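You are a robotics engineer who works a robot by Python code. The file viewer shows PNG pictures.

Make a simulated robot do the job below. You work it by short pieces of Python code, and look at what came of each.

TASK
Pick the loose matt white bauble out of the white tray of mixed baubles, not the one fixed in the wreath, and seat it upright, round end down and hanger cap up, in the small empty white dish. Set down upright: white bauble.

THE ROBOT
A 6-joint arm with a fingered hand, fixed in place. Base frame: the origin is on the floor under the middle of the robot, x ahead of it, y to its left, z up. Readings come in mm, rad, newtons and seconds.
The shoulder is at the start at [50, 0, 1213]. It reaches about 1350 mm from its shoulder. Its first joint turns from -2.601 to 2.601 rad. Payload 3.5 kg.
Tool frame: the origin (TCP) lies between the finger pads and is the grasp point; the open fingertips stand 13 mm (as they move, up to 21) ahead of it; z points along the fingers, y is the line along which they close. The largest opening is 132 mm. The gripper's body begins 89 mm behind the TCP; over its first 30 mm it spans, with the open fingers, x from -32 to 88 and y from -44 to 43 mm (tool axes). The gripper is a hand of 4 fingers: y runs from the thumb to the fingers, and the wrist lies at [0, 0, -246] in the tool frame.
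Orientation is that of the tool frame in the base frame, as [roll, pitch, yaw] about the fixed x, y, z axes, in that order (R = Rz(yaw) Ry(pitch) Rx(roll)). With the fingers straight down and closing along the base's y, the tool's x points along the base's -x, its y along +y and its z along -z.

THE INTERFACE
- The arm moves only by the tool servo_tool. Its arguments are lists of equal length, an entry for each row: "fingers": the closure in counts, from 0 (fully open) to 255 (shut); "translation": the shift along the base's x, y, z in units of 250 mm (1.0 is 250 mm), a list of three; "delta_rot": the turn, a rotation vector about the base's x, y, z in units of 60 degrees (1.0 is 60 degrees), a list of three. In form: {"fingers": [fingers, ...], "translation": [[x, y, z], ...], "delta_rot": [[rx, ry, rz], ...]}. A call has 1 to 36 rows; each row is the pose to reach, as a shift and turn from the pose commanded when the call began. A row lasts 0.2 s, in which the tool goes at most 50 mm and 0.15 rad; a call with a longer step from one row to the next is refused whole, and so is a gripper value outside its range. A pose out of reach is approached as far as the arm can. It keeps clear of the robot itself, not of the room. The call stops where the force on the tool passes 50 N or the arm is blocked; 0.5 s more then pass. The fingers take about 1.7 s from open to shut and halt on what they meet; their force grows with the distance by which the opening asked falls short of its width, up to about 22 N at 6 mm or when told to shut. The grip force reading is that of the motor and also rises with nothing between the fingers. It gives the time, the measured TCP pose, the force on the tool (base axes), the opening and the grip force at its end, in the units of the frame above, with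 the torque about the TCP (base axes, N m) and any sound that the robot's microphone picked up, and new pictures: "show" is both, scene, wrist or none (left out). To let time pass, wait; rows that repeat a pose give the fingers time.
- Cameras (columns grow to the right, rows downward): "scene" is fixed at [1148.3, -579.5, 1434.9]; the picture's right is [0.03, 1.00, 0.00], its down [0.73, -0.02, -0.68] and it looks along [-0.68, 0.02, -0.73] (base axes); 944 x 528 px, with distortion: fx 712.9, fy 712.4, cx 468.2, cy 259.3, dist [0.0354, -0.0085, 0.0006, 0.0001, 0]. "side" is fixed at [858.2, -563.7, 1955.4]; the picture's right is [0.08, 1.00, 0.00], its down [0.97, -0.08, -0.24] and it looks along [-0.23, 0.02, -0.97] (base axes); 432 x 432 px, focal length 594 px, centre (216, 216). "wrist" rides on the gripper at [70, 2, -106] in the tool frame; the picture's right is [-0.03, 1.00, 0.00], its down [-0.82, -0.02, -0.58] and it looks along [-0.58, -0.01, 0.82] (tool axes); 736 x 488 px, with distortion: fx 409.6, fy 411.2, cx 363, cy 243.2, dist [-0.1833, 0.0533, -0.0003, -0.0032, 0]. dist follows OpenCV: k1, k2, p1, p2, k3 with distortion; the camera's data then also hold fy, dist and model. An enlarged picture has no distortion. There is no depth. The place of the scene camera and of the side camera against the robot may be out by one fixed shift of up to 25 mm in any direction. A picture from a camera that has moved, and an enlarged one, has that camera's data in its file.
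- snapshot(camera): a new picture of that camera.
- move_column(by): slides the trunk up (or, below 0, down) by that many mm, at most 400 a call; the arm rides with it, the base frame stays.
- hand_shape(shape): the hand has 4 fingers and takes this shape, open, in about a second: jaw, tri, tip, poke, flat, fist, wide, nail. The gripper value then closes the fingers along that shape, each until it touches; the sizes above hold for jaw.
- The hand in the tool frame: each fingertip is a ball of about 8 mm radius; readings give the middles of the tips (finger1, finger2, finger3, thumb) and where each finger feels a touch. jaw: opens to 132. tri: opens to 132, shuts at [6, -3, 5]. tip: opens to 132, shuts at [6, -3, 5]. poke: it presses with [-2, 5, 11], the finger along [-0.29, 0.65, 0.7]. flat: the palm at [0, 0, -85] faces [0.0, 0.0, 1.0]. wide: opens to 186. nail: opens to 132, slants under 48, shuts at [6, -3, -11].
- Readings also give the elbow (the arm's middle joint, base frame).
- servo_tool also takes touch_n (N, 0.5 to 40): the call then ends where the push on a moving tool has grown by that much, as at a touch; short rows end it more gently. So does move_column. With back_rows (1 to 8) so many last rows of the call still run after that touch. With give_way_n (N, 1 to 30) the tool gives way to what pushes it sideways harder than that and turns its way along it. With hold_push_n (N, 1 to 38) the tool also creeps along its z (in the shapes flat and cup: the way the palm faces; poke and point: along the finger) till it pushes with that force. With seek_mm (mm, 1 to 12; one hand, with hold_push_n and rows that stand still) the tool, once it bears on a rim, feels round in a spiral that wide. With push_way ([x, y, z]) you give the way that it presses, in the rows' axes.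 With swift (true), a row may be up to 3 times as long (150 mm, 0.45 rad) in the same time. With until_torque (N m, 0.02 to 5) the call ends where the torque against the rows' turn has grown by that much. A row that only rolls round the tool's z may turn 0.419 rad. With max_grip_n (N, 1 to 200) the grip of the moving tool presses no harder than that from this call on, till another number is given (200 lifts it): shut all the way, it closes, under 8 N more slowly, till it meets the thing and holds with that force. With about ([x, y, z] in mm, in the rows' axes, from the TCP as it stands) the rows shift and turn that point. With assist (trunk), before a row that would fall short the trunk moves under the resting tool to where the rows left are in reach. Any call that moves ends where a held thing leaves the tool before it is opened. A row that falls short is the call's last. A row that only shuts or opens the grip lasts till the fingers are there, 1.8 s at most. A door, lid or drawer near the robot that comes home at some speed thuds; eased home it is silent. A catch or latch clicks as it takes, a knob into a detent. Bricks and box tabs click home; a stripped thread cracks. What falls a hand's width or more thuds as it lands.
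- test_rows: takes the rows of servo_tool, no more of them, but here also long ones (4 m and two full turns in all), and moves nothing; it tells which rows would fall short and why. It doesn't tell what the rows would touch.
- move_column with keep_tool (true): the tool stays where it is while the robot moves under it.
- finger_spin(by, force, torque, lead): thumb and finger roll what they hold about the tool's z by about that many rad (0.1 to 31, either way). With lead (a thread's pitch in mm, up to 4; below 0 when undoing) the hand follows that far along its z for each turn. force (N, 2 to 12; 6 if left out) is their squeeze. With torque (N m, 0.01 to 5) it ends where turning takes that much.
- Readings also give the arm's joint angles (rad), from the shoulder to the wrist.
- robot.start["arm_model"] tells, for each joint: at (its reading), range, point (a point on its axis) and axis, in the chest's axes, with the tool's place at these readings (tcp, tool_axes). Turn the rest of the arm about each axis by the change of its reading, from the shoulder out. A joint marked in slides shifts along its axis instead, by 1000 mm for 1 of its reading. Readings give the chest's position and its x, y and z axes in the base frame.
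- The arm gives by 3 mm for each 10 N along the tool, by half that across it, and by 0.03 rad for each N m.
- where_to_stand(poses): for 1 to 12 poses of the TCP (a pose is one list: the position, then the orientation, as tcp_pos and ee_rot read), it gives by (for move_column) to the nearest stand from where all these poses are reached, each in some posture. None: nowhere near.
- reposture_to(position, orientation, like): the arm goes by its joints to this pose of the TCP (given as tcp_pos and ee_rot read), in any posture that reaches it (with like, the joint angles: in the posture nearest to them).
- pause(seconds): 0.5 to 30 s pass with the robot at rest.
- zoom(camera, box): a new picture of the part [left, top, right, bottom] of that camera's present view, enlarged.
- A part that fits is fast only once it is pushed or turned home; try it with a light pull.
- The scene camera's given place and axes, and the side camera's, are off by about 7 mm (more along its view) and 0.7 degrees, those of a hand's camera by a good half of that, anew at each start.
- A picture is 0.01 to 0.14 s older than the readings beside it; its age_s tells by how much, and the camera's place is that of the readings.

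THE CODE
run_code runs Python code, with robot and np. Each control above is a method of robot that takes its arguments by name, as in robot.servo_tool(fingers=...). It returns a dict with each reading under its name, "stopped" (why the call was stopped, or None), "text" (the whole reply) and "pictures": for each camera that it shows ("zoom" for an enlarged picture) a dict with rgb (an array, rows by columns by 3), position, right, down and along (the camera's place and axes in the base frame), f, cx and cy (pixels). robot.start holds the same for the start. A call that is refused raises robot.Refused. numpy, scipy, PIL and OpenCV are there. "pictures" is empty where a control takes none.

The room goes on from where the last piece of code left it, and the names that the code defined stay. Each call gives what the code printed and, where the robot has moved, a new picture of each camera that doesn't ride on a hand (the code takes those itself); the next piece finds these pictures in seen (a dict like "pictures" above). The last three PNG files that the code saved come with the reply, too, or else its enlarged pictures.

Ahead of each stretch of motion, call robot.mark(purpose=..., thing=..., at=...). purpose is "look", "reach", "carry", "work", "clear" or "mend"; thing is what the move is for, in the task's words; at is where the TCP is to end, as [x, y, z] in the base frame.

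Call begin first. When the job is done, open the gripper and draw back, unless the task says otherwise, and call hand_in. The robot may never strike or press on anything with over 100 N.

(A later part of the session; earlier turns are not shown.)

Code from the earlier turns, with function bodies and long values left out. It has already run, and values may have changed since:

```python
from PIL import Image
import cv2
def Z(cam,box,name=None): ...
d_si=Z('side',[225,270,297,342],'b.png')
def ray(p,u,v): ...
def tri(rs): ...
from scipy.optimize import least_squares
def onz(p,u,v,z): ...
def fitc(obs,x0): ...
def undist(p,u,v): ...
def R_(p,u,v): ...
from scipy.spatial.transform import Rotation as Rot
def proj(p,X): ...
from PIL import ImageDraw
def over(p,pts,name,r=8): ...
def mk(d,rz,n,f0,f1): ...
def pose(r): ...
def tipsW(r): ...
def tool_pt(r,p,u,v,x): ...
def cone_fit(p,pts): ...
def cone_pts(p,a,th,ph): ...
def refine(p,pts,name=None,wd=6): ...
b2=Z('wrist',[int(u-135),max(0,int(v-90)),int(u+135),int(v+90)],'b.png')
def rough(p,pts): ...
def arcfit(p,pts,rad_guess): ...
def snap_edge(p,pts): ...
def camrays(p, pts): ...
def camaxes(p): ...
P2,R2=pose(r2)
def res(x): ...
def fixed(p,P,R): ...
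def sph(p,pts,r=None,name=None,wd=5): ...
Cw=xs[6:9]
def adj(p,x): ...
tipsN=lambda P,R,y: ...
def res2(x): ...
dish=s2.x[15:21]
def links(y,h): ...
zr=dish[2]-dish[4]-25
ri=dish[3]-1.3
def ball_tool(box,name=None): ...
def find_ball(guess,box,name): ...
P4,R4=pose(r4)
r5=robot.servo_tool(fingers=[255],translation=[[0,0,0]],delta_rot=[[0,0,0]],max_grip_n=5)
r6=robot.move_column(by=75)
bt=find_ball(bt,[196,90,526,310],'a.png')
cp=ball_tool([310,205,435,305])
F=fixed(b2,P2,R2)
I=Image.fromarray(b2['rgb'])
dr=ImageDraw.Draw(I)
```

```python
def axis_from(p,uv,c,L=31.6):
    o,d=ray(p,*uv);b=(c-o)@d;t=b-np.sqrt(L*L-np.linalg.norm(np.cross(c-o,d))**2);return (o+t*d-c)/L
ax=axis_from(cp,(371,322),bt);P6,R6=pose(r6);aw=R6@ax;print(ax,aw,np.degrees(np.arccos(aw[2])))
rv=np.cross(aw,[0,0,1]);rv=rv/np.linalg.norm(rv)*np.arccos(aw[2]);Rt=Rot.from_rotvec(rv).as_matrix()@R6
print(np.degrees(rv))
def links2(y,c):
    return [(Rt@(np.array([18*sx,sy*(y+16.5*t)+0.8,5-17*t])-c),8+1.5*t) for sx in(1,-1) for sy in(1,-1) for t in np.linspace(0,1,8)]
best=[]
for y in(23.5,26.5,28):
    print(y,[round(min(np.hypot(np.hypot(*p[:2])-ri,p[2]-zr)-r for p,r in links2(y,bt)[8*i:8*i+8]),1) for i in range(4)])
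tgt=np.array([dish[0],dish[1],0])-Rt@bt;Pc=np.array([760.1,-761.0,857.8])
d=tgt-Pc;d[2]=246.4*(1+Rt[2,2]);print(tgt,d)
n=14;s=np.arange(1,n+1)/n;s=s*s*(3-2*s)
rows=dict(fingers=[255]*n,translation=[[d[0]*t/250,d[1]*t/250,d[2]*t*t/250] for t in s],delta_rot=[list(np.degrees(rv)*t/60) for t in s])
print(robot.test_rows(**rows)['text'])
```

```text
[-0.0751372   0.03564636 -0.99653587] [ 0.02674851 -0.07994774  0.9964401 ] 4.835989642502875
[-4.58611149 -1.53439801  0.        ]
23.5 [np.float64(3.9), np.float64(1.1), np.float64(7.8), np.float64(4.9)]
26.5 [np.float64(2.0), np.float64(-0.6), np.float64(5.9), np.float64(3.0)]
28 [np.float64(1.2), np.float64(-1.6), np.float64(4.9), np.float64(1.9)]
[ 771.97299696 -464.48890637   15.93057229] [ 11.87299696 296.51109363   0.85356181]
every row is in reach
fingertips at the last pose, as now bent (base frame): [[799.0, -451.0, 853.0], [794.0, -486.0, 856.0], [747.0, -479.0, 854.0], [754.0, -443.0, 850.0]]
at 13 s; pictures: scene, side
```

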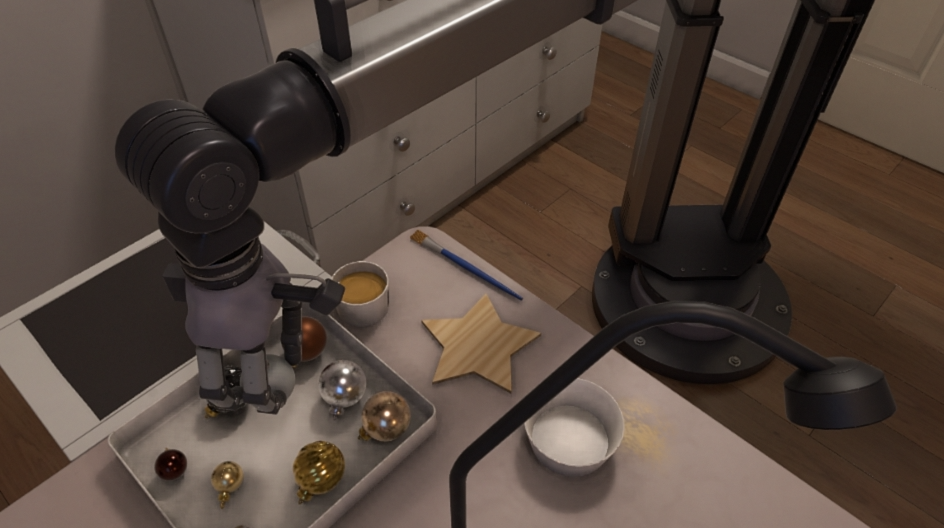

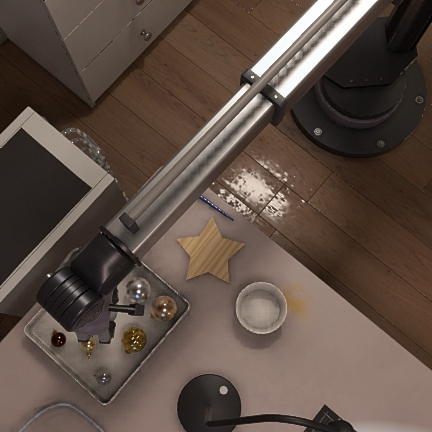

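```python
from scipy.optimize import minimize
def clr(off,y=26.5): return min(np.hypot(np.hypot(*(p[:2]+off))-ri,p[2]-zr)-r for p,r in links2(y,bt))
off=minimize(lambda o:-clr(o),[2,-2],method='Nelder-Mead').x;print(off,clr(off),clr(off,23.5))
d[:2]=tgt[:2]+off-Pc[:2]
rows=dict(fingers=[255]*n,translation=[[d[0]*t/250,d[1]*t/250,d[2]*t*t/250] for t in s],delta_rot=[list(np.degrees(rv)*t/60) for t in s])
robot.mark(purpose='carry',thing='white bauble',at=[float(tgt[0]+off[0]),float(tgt[1]+off[1]),783])
r7=robot.servo_tool(**rows,show='wrist');print(r7['text'])
Image.fromarray(r7['pictures']['wrist']['rgb']).save('a.png')
bt7=find_ball(bt,[196,90,526,310],'b.png');print(bt7)
P7,R7=pose(r7);print(P7+R7@bt7,R7@ax)
w7=Z('wrist',[170,0,560,260]);F7=fixed(w7,P7,R7)
def circ(p,cs,name):
    I=Image.fromarray(p['rgb']);dr=ImageDraw.Draw(I)
    for c,r in cs:
        for t in np.linspace(0,2*np.pi,90): dr.point(tuple(proj(p,np.array(c)+[r*np.cos(t),r*np.sin(t),0])),fill=(255,0,0))
    I.save(name)
circ(F7,[([dish[0],dish[1],dish[2]],dish[3]),([dish[0],dish[1],dish[4]],dish[5])],'c.png')
```

```text
[ 1.4104107  -6.00780791] 2.400812961052985 4.218692986727229
time_s: 16.5
tcp_pos: [774.6, -469.9, 857.4]
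ee_rot: [3.109, 0.07, 1.418]
force: [-0.1, -0.6, -0.2]
ft_torque: [0.02, 0.0, -0.03]
grip_width: 28.4
finger_force: 3.8
shape: jaw
fingertips: [[17.8, 24.0, 5.0], [-18.0, 24.3, 5.5], [-17.6, -22.4, 4.6], [18.2, -21.6, 6.9]]
touch: [[15.6, 19.1, 6.5], [-15.1, 19.7, 6.5], [-14.2, -18.5, 8.3], [15.3, -17.3, 7.4]]
joint angles: [0.56, 0.0, 0.183, 0.183, -0.051, -1.511, -0.408]
elbow: [681.2, -396.6, 1104.7]
joints allow a turn about the tool's z of: [3.316, -2.443]
trunk travel left (down, up): [-769.0, 201.0]
chest position: [-0.3, 0.5, 1104.9]
chest axes: [[1.0, 0.0, 0.0], [0.0, 1.0, 0.0], [0.0, 0.0, 1.0]]
[-1.46526487  0.98137547 16.16917333]
[ 775.69602343 -472.68906905  841.41337773] [ 0.00232396 -0.00562768  0.99998146]
at 17 s; pictures: scene, side, a.png, b.png, c.png
```

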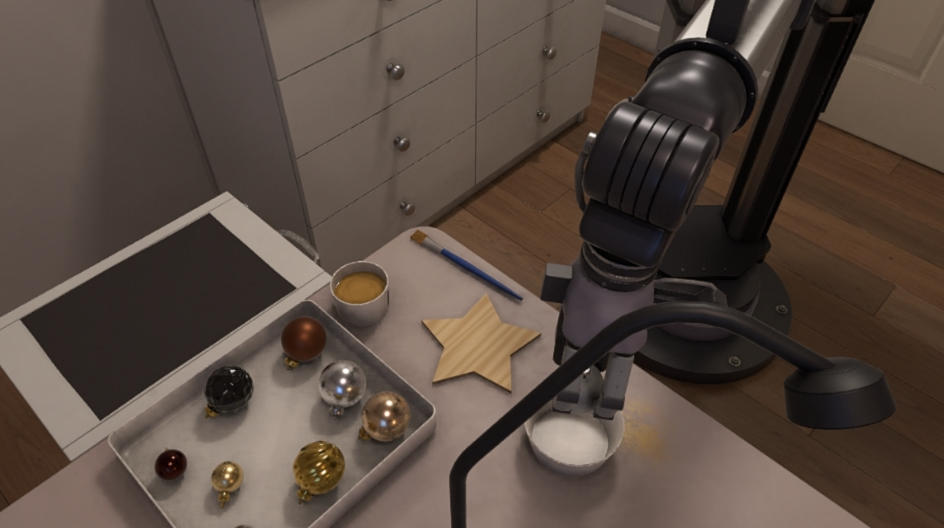

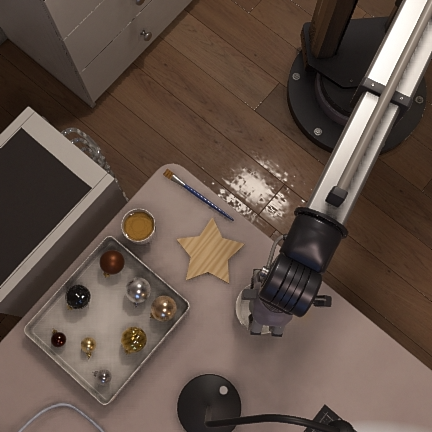

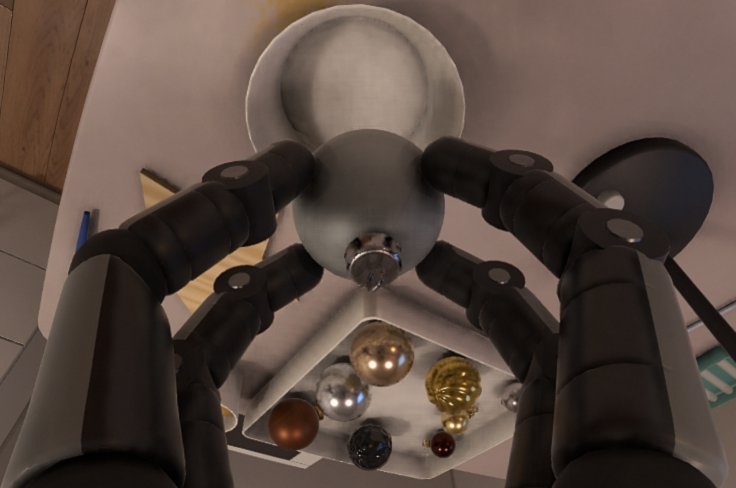

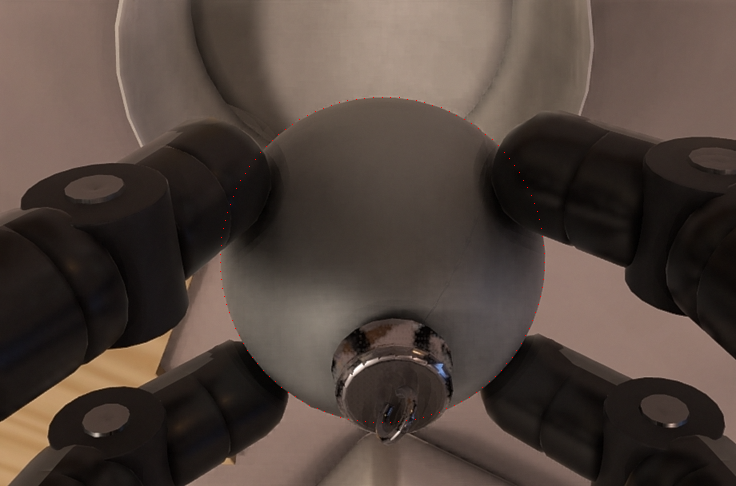

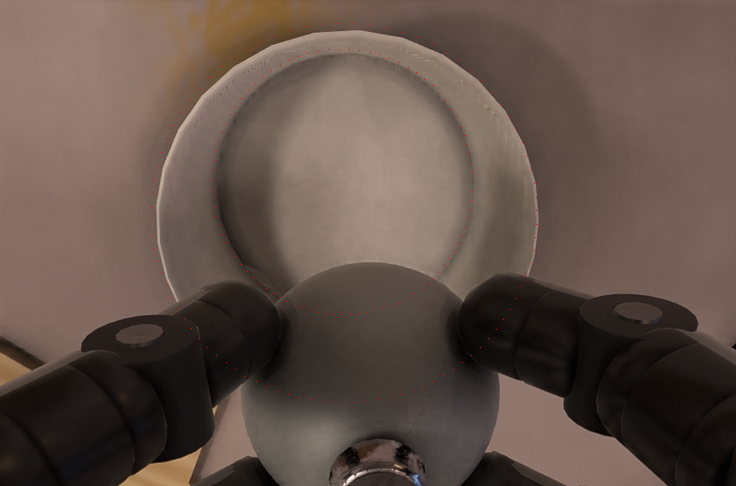

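```python
rp=[(157,215),(160,262),(175,298),(175,138),(225,72),(290,38),(350,30),(420,44),(490,92),(525,150),(538,210),(533,262)]
fp=[(217,185),(228,128),(270,77),(345,54),(420,76),(462,130),(473,190),(460,248),(228,238)]
o=[]
for pts,r_,z0 in((rp,dish[3],779),(fp,dish[5],741)):
    r=least_squares(lambda X:[np.linalg.norm(onz(F7,u,v,X[2])[:2]-X[:2])-r_ for u,v in pts],[773,-467,z0]);print(r.x.round(1),np.abs(r.fun).max().round(2));o.append(r.x)
Rt=R7;bt=bt7;Cb=P7+R7@bt7
off_now=Cb[:2]-o[0][:2];print('off',off_now)
for y in(23,26,27): print(y,[round(min(np.hypot(np.hypot(*(p[:2]+off_now))-ri,p[2]-zr)-r for p,r in links2(y,bt)[8*i:8*i+8]),1) for i in range(4)])
print('drop',Cb[2]-25-o[1][2],Cb[2]-25-dish[4])
```

```text
[ 773.5 -468.6  778.3] 0.38
[ 773.5 -468.4  740.3] 0.42
off [ 2.14739315 -4.06867562]
23 [np.float64(3.9), np.float64(4.4), np.float64(5.1), np.float64(5.8)]
26 [np.float64(1.9), np.float64(2.6), np.float64(3.1), np.float64(4.0)]
27 [np.float64(1.3), np.float64(1.9), np.float64(2.5), np.float64(3.3)]
drop 76.13797566707626 75.13145487951363
at 17 s; pictures: none, as the robot has not moved
```

```python
r8=robot.move_column(by=-70);print(r8['text'])
P8,R8=pose(r8)
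bt8=find_ball(bt,[196,90,526,310],'b.png');print(bt8,P8+R8@bt8)
w8=Z('wrist',[130,0,600,320]);F8=fixed(w8,P8,R8)
circ(F8,[(o[0],dish[3]),(o[1],dish[5])],'a.png')
_=Z('scene',[480,360,680,490],'c.png')
```

```text
time_s: 17.9
tcp_pos: [773.2, -469.9, 788.1]
ee_rot: [3.107, 0.078, 1.418]
force: [0.8, -1.1, 0.6]
ft_torque: [-0.02, 0.0, 0.0]
grip_width: 28.4
finger_force: 3.5
shape: jaw
fingertips: [[17.8, 24.0, 5.0], [-18.0, 24.3, 5.5], [-17.6, -22.4, 4.6], [18.2, -21.6, 6.9]]
touch: [[15.4, 18.7, 7.1], [-14.9, 19.9, 7.1], [-15.3, -18.3, 6.9], [14.5, -16.4, 6.8]]
joint angles: [0.559, 0.0, 0.183, 0.183, -0.058, -1.508, -0.407]
elbow: [682.3, -395.2, 1035.0]
trunk travel left (down, up): [-699.0, 271.0]
chest position: [-0.2, -0.5, 1033.4]
chest axes: [[1.0, 0.0, 0.0], [0.0, 1.0, 0.0], [0.0, 0.0, 1.0]]
[-1.40979939  1.00244376 16.14976223] [ 774.33728704 -472.766963    772.15339067]
at 18 s; pictures: scene, side, b.png, a.png, c.png
```

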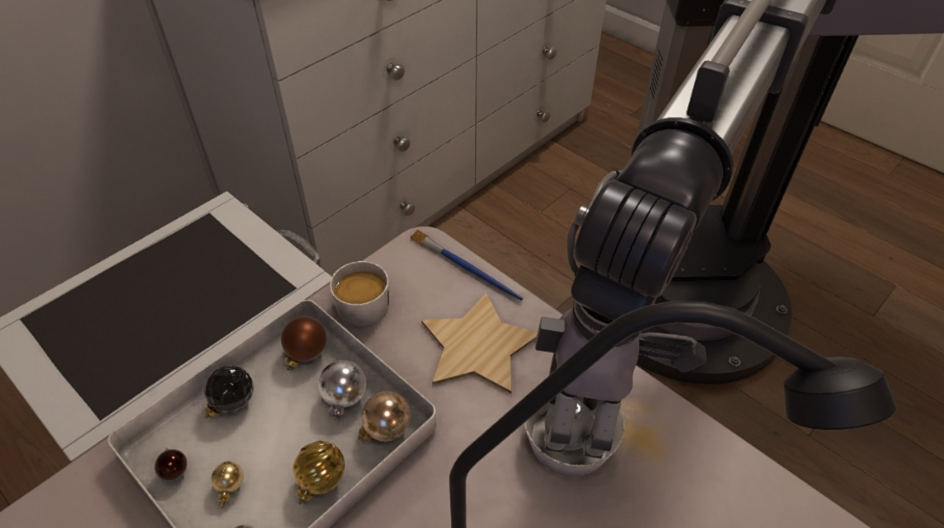

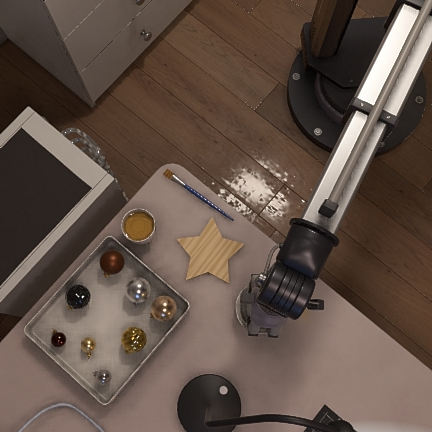

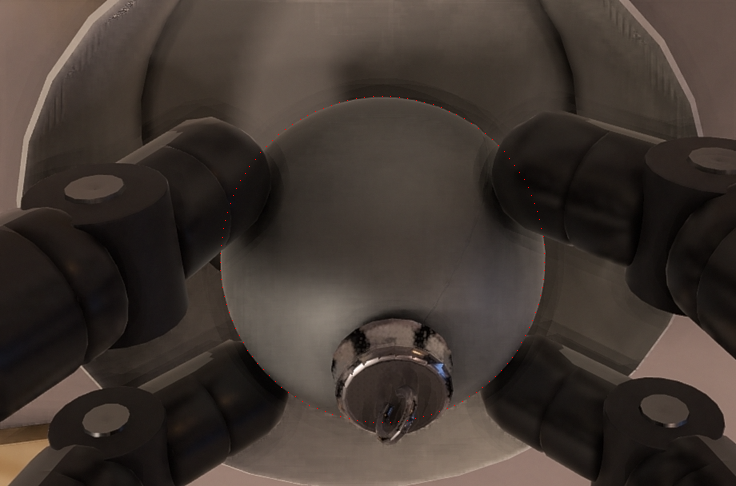

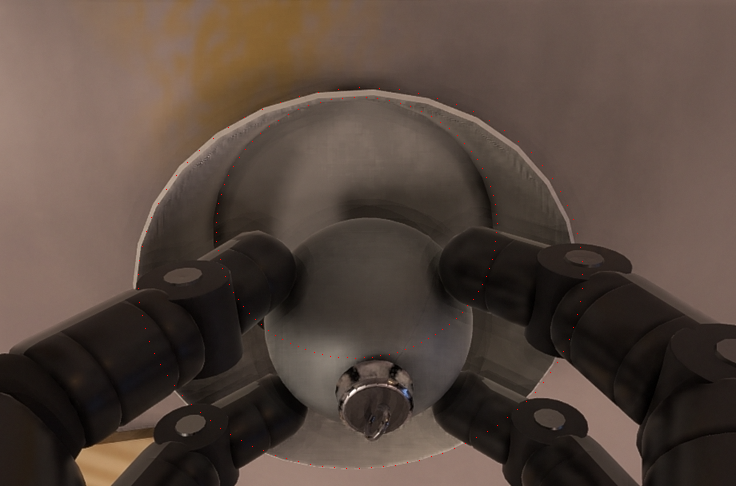

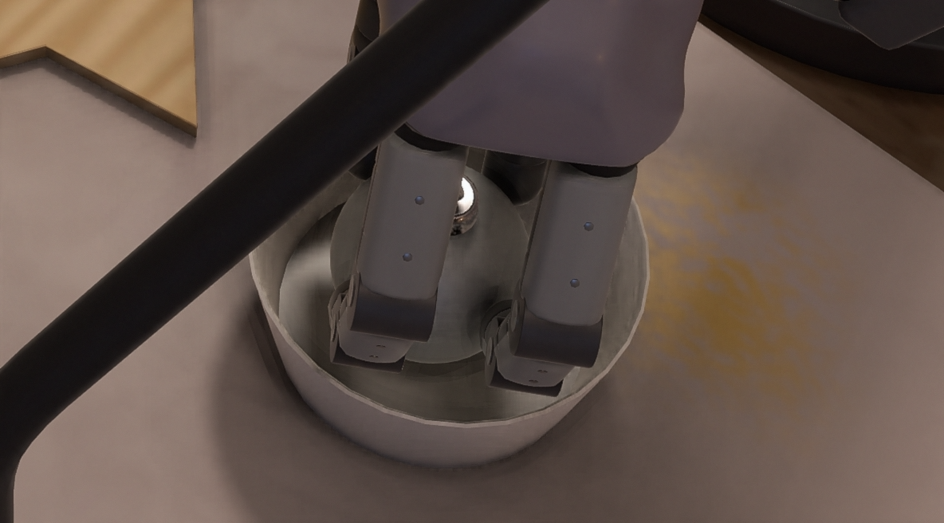

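```python
r9=robot.move_column(by=-6.5,touch_n=1.5);print(r9['text'])
P9,R9=pose(r9)
bt9=find_ball(bt,[196,90,526,310],'b.png');print(bt9,P9+R9@bt9)
w9=Z('wrist',[130,0,600,320]);F9=fixed(w9,P9,R9)
circ(F9,[(o[0],dish[3]),(o[1],dish[5])],'a.png')
_=Z('scene',[480,360,680,490],'c.png')
```

```text
time_s: 19.1
tcp_pos: [774.4, -468.8, 781.7]
ee_rot: [3.104, 0.078, 1.418]
force: [0.8, 0.2, 3.5]
ft_torque: [-0.01, -0.01, 0.03]
grip_width: 28.8
finger_force: 3.9
shape: jaw
fingertips: [[17.8, 24.0, 5.0], [-18.0, 24.3, 5.5], [-17.6, -22.4, 4.6], [18.2, -21.6, 6.9]]
touch: [[14.2, 19.0, 7.4], [-15.3, 19.5, 6.9], [-15.8, -18.1, 7.0], [15.1, -17.4, 7.0]]
joint angles: [0.559, 0.0, 0.183, 0.183, -0.058, -1.506, -0.407]
elbow: [680.6, -398.0, 1028.1]
trunk travel left (down, up): [-693.0, 277.0]
chest position: [0.5, -0.7, 1028.1]
chest axes: [[1.0, 0.0, 0.0002], [0.0, 1.0, -0.0001], [-0.0002, 0.0001, 1.0]]
stopped: the force on the tool changed by as much as was asked; the commanded pose is now the measured one
[-1.39254432  1.03779221 15.63579244] [ 775.60963512 -471.61972699  766.27015489]
at 19 s; pictures: scene, side, b.png, a.png, c.png
```

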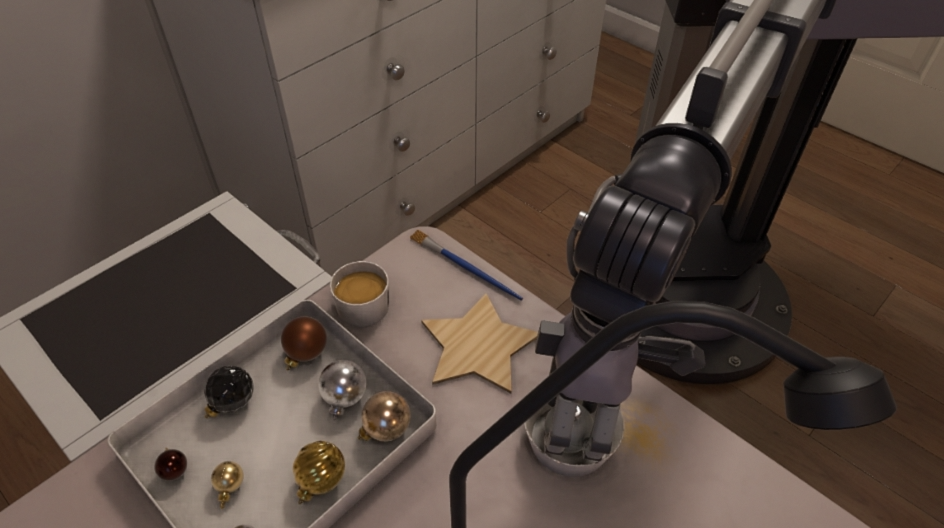

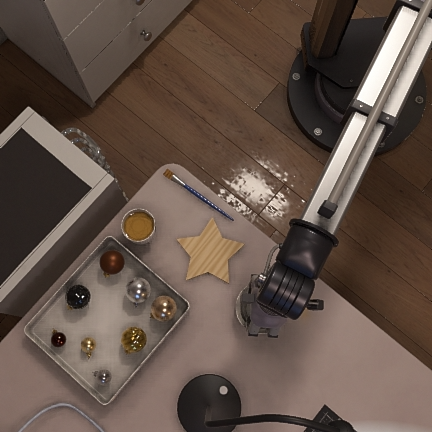

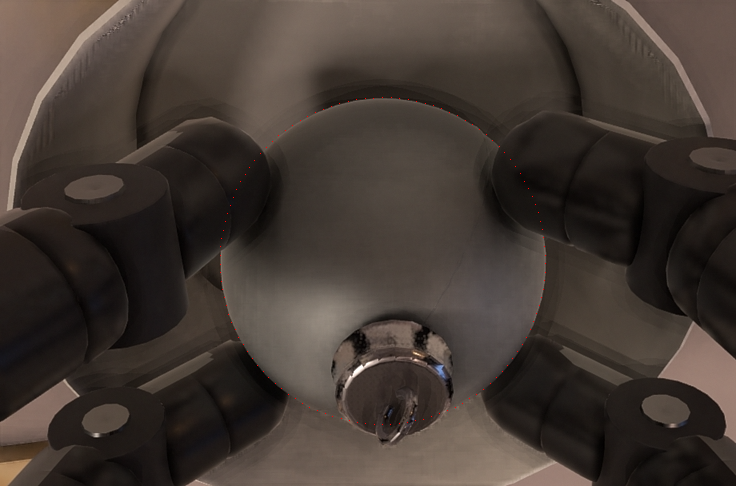

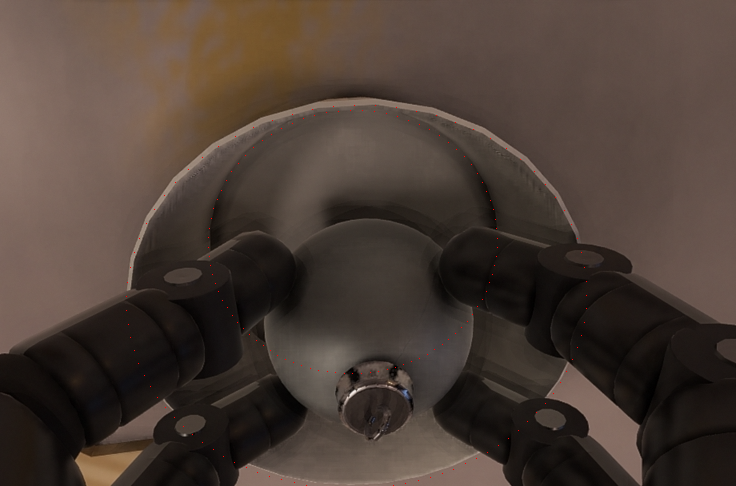

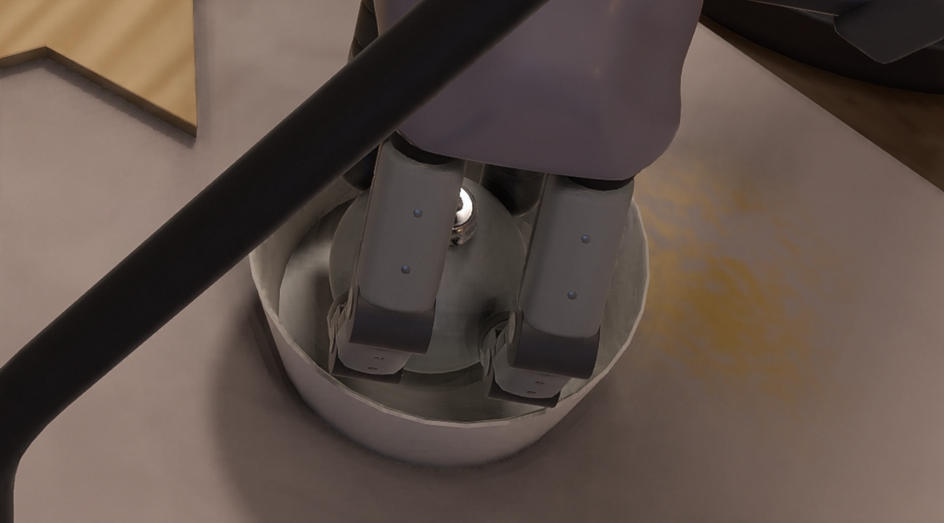

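```python
robot.mark(purpose='clear',thing='white bauble',at=[774,-470,900])
r10=robot.servo_tool(fingers=[179],translation=[[0,0,0]],delta_rot=[[0,0,0]]);print(r10['text'])
P10,R10=pose(r10)
bt10=find_ball(bt,[196,90,526,310],'b.png');print(bt10,P10+R10@bt10)
cp=ball_tool([310,205,435,305]);Image.fromarray(cp['rgb']).save('a.png')
_=Z('scene',[480,360,680,490],'c.png')
```

```text
time_s: 20.4
tcp_pos: [774.5, -469.0, 781.4]
ee_rot: [3.106, 0.079, 1.42]
force: [1.0, 0.8, -0.4]
mean force: [-0.06, 0.11, 1.4]
ft_torque: [-0.02, -0.01, -0.01]
grip_width: 39.1
finger_force: 0.1
shape: jaw
fingertips: [[18.6, 27.6, 5.1], [-18.4, 27.9, 4.2], [-17.7, -26.3, 4.6], [17.4, -28.2, 6.0]]
joint angles: [0.559, 0.0, 0.183, 0.183, -0.058, -1.508, -0.407]
elbow: [680.6, -398.0, 1028.1]
joints allow a turn about the tool's z of: [3.316, -2.443]
trunk travel left (down, up): [-693.0, 277.0]
chest position: [0.7, -0.8, 1028.1]
chest axes: [[1.0, 0.0, 0.0], [0.0, 1.0, 0.0], [0.0, 0.0, 1.0]]
[ 1.48215123  0.27521136 15.01317812] [ 775.34430211 -468.83067     766.33591981]
at 21 s; pictures: scene, side, b.png, a.png, c.png
```

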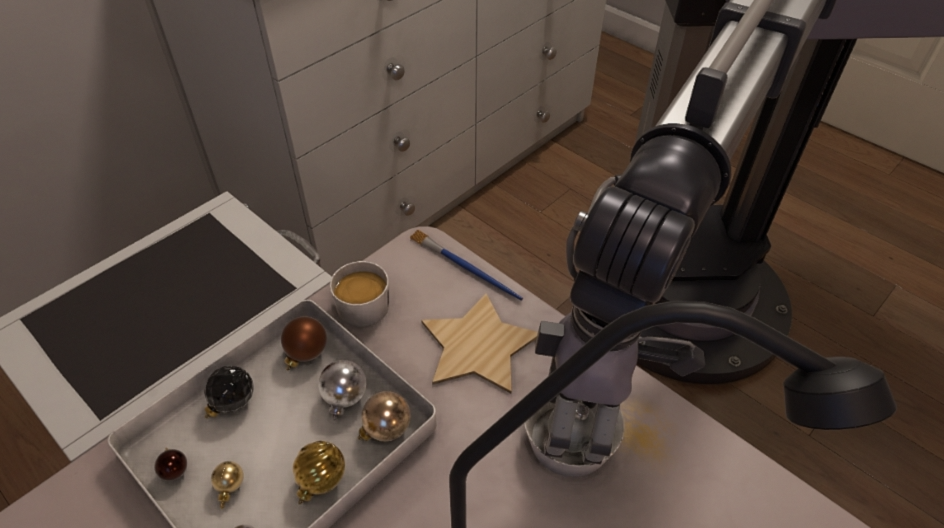

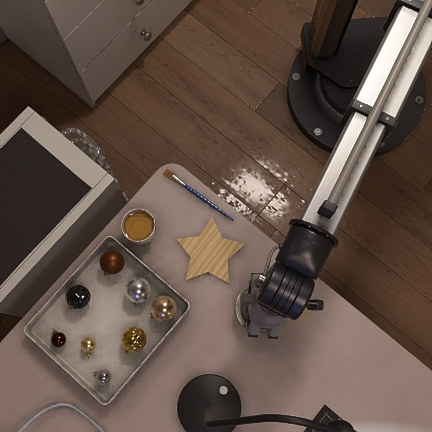

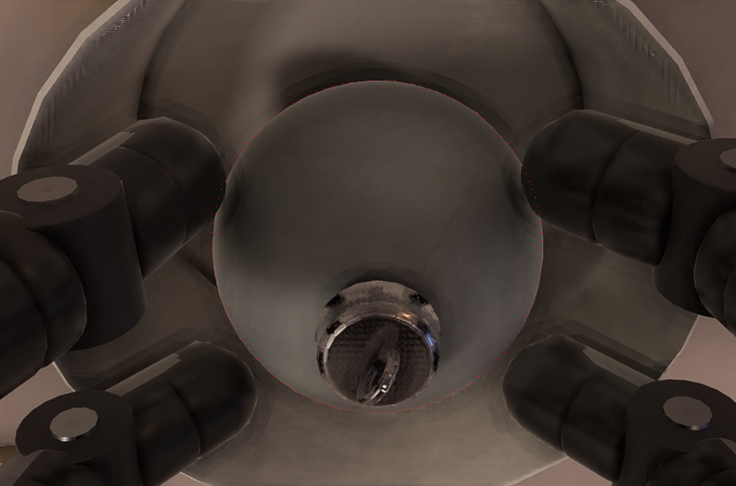

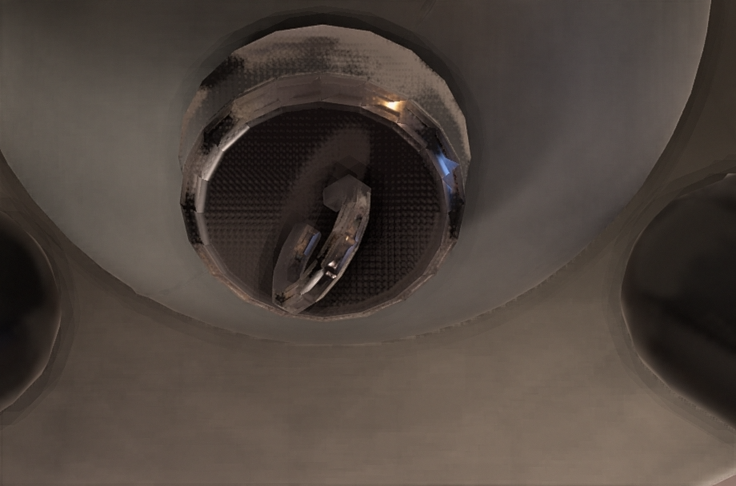

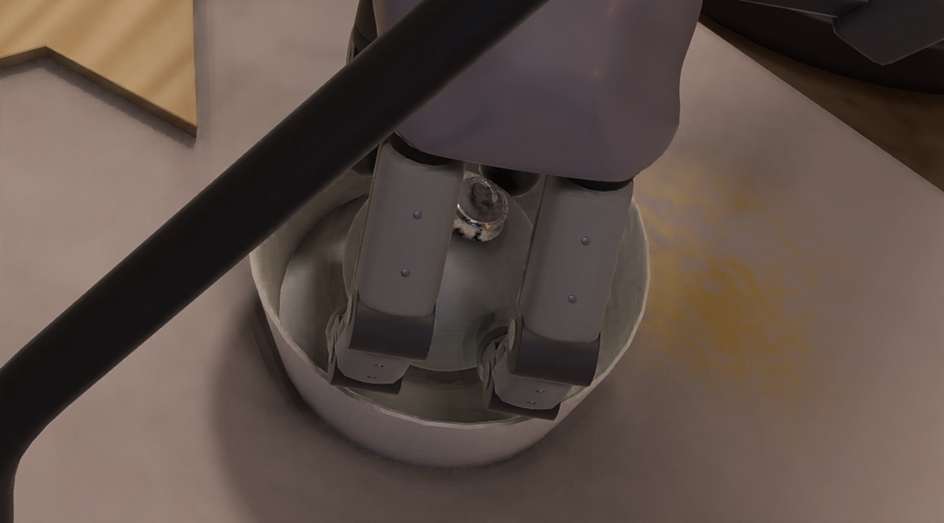

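```python
ax10=axis_from(cp,(323,208),bt10);aw=R10@ax10;print(aw,np.degrees(np.arccos(aw[2])))
for t in r10['fingertips']: print(np.linalg.norm(np.array(t)-bt10).round(1),end=' ')
for t in r9['fingertips']: print(np.linalg.norm(np.array(t)-bt9).round(1),end=' ')
import time;time.sleep(1.5)
bt11=find_ball(bt10,[196,90,526,310],'b.png');print(bt11)
_=ball_tool([270,120,340,200]);Image.fromarray(_['rgb']).save('a.png')
_=ball_tool([400,120,470,200]);Image.fromarray(_['rgb']).save('c.png')
print(robot.snapshot(camera='wrist')['text'])
```

```text
[-0.03085076  0.19447287  0.98042263] 11.356013091769062
33.7 35.7 34.4 33.8 31.8 30.3 30.6 31.2 [ 2.15296539 -0.05495853 14.8811418 ]
taken
at 21 s; pictures: b.png, a.png, c.png
```

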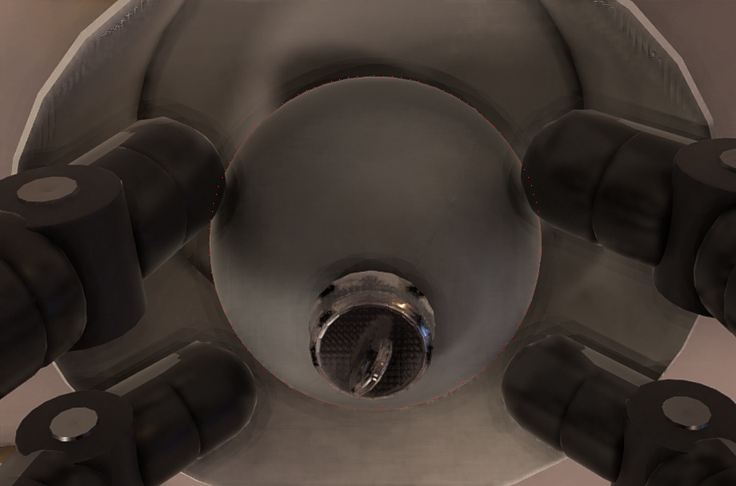

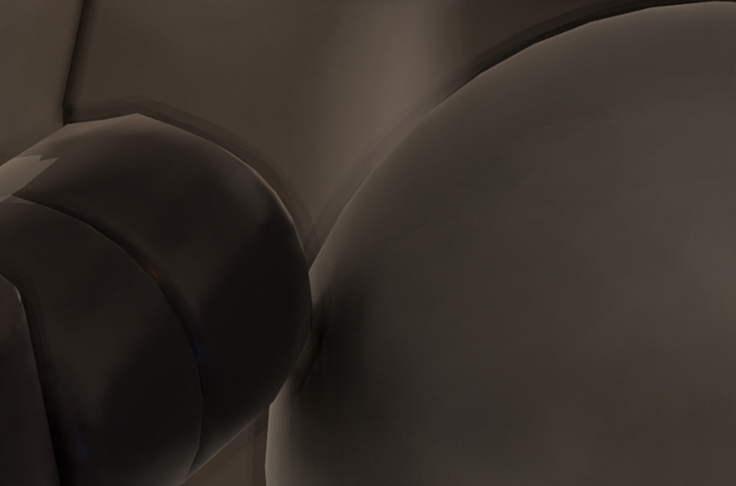

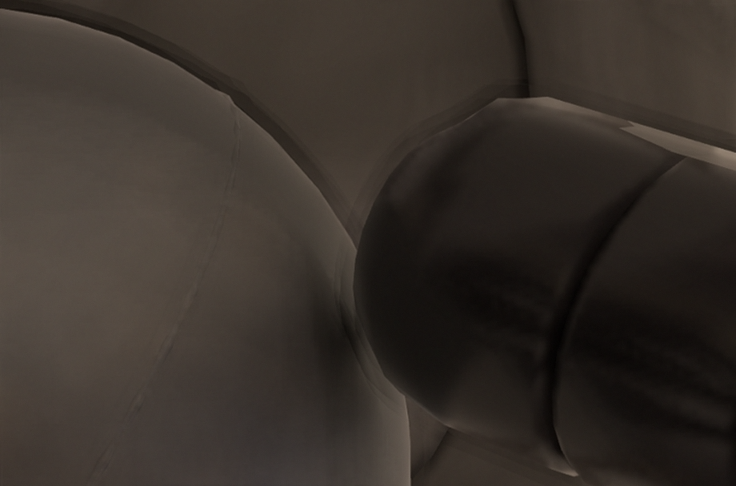

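```python
def state(g,tag=None):
    b=find_ball(g,[196,90,526,310],tag);return b
b_=state(bt11);print(b_)
rp_=robot.pause(seconds=2);print(rp_['text'])
bt12=state(b_,'b.png');print(bt12)
cp=ball_tool([305,180,430,280]);Image.fromarray(cp['rgb']).save('a.png')
q=ball_tool([196,90,526,310])
for nm,c,uv,R in(('pre',np.array([0.249,-0.05,15.34]),(377,383),R4),('grip',bt9,(393,404),R9),('rel',bt10,(378,362),R10),('rel2',bt11,(372,351),R10)):
    a=R@axis_from(q,uv,c);print(nm,np.degrees(a[:2]).round(1))
_=Z('scene',[520,380,640,480],'c.png')
```

```text
[ 2.14809378 -0.06007376 14.89326912]
time_s: 22.5
tcp_pos: [774.5, -469.0, 781.4]
ee_rot: [3.106, 0.079, 1.42]
force: [-1.0, -0.1, -0.1]
mean force: [-0.1, -0.06, 0.17]
ft_torque: [0.0, -0.02, -0.03]
grip_width: 38.7
finger_force: 0.0
shape: jaw
fingertips: [[18.6, 27.6, 5.1], [-17.9, 27.2, 4.7], [-17.7, -26.3, 4.6], [17.4, -28.2, 6.0]]
joint angles: [0.559, 0.0, 0.183, 0.183, -0.058, -1.508, -0.407]
elbow: [680.6, -398.0, 1028.1]
trunk travel left (down, up): [-693.0, 277.0]
chest position: [0.7, -0.8, 1028.1]
chest axes: [[1.0, 0.0, 0.0], [0.0, 1.0, 0.0], [0.0, 0.0, 1.0]]
[ 2.12950547 -0.05703263 14.90404174]
pre [ 0.3 -0.8]
grip [-0.3 -0.1]
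rel [-0.8  8. ]
rel2 [-1.2 10. ]
at 23 s; pictures: scene, side, b.png, a.png, c.png
```

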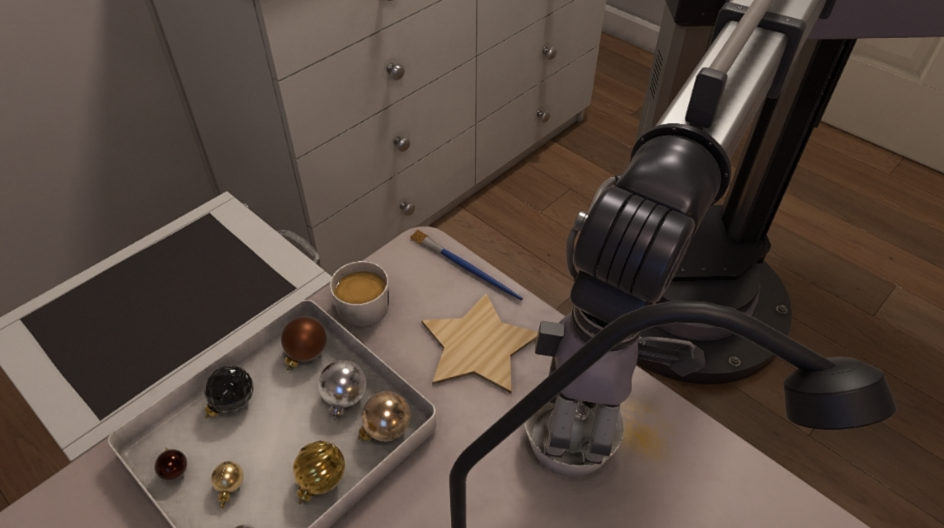

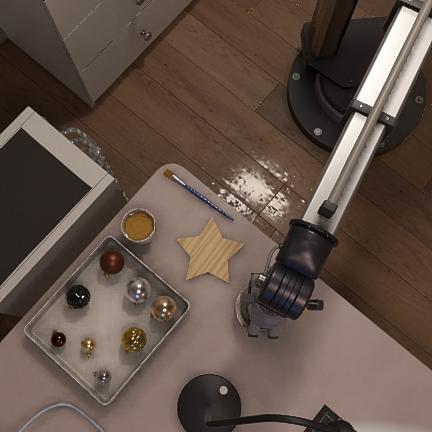

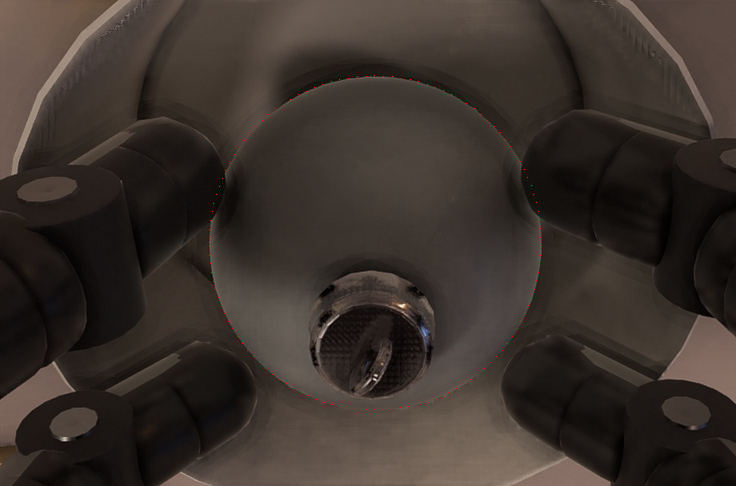

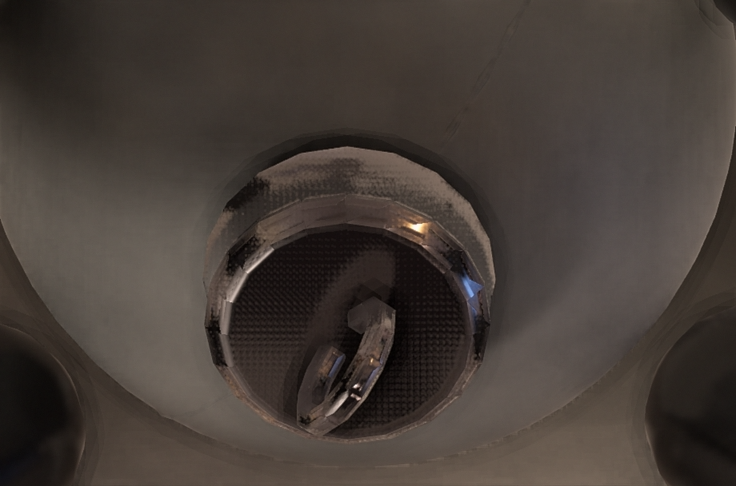

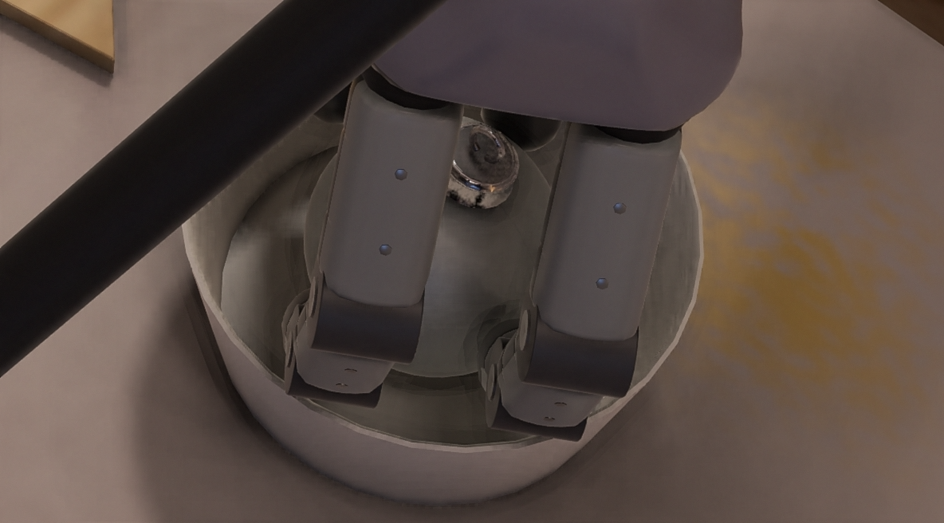

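```python
print('now',np.degrees((R10@axis_from(cp,(347,333),bt12))[:2]).round(1))
robot.mark(purpose='mend',thing='white bauble',at=[774.5,-469,781.4])
r13=robot.servo_tool(fingers=[255],translation=[[0,0,0]],delta_rot=[[0,0,0]],max_grip_n=2);print(r13['text'])
P13,R13=pose(r13)
bt13=state(np.array([0,0.5,15.3]),'b.png');print(bt13)
cp=ball_tool([305,195,430,295]);Image.fromarray(cp['rgb']).save('a.png')
_=Z('scene',[520,380,640,480],'c.png')
```

```text
now [-1.4  9.8]
time_s: 23.2
tcp_pos: [774.4, -468.9, 781.5]
ee_rot: [3.106, 0.079, 1.42]
force: [0.9, -0.2, 1.3]
mean force: [0.33, 0.05, 0.38]
ft_torque: [0.02, -0.04, 0.01]
grip_width: 31.7
finger_force: 2.3
shape: jaw
fingertips: [[17.8, 24.0, 5.1], [-18.8, 24.6, 4.8], [-18.3, -23.0, 5.0], [19.5, -23.9, 5.3]]
touch: [[14.2, 18.3, 6.9], [-14.9, 20.5, 6.9], [-13.8, -18.4, 6.7], [15.1, -18.7, 6.8]]
joint angles: [0.559, 0.0, 0.183, 0.183, -0.058, -1.508, -0.407]
elbow: [680.6, -398.0, 1028.1]
joints allow a turn about the tool's z of: [3.316, -2.443]
trunk travel left (down, up): [-693.0, 277.0]
chest position: [0.6, -0.8, 1028.1]
chest axes: [[1.0, 0.0, 0.0001], [0.0, 1.0, 0.0], [-0.0001, 0.0, 1.0]]
[-1.01609351  0.30865519 15.37140362]
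at 23 s; pictures: scene, side, b.png, a.png, c.png
```

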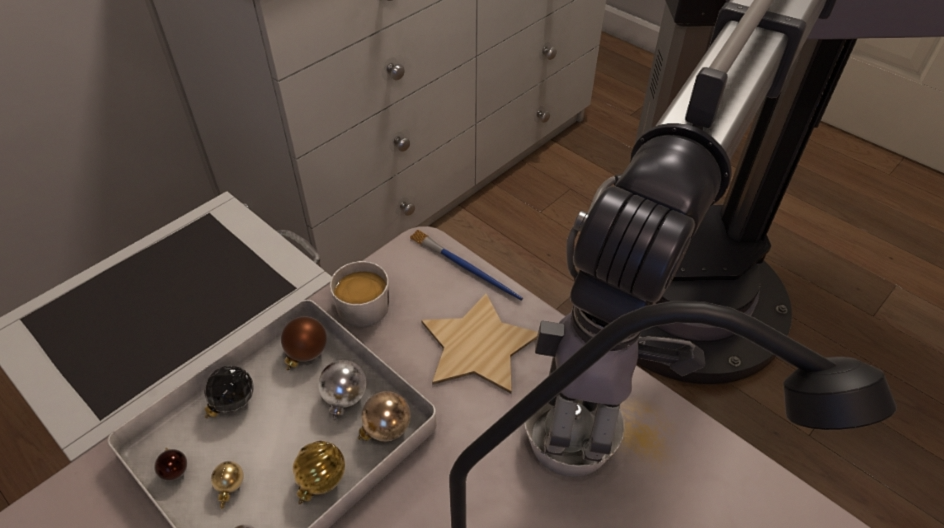

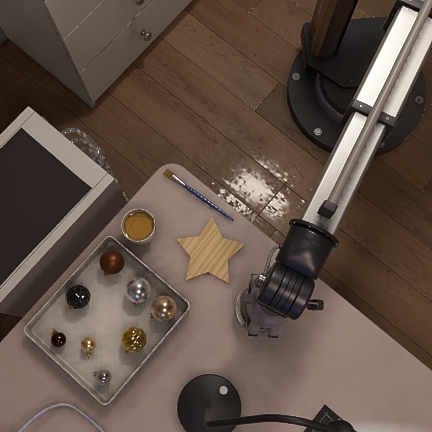

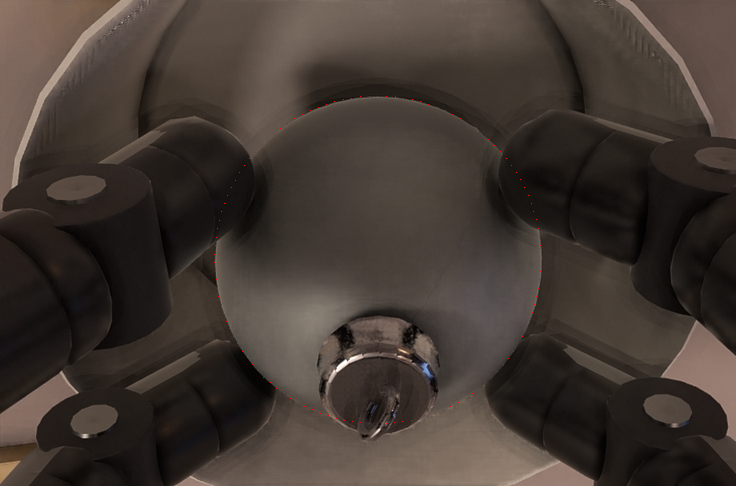

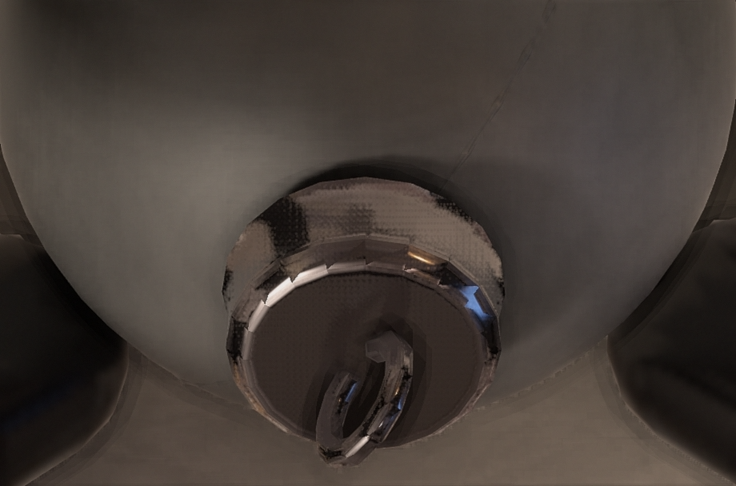

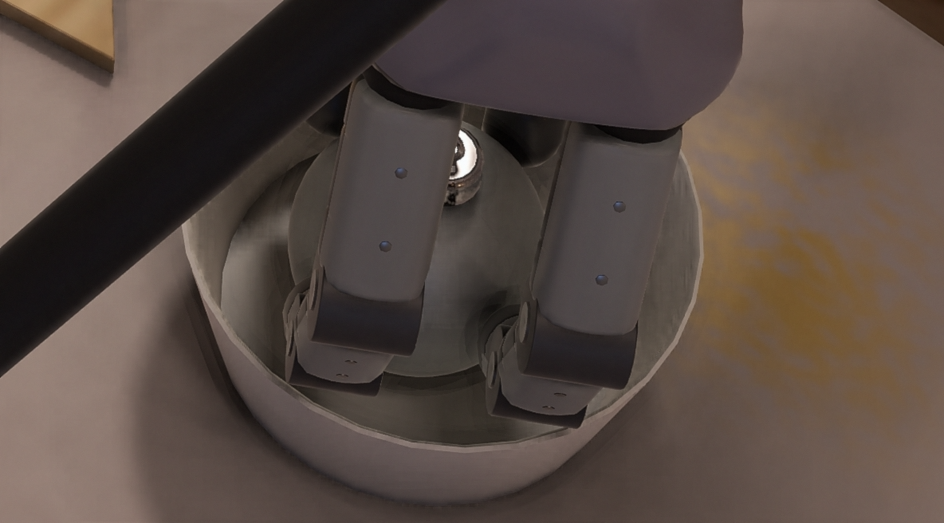

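```python
ax13=axis_from(cp,(366,358),bt13);print(np.degrees((R13@ax13)[:2]).round(1))
def drawcap(p,c,ax,name):
    I=Image.fromarray(p['rgb']);dr=ImageDraw.Draw(I);e1=np.cross(ax,[0,1,0]);e1/=np.linalg.norm(e1);e2=np.cross(ax,e1)
    for t in np.linspace(0,2*np.pi,80):
        for r_,L in((6.5,31.6),(8.4,24.3)):
            dr.point(tuple(proj(p,c+ax*L+r_*(e1*np.cos(t)+e2*np.sin(t)))),fill=(255,0,0))
    I.save(name)
drawcap(cp,bt13,R13.T@np.array([0,0,1.]),'a.png')
Image.fromarray(cv2.convertScaleAbs(d_si['rgb'],alpha=3,beta=-280)).resize((864,864)).save('b.png')
Image.fromarray(cv2.convertScaleAbs(np.clip(w7['rgb'].astype(int)-60,0,255).astype(np.uint8),alpha=3)).save('c.png')
```

```text
[-1.6  2.9]
at 23 s; pictures: a.png, b.png, c.png
```

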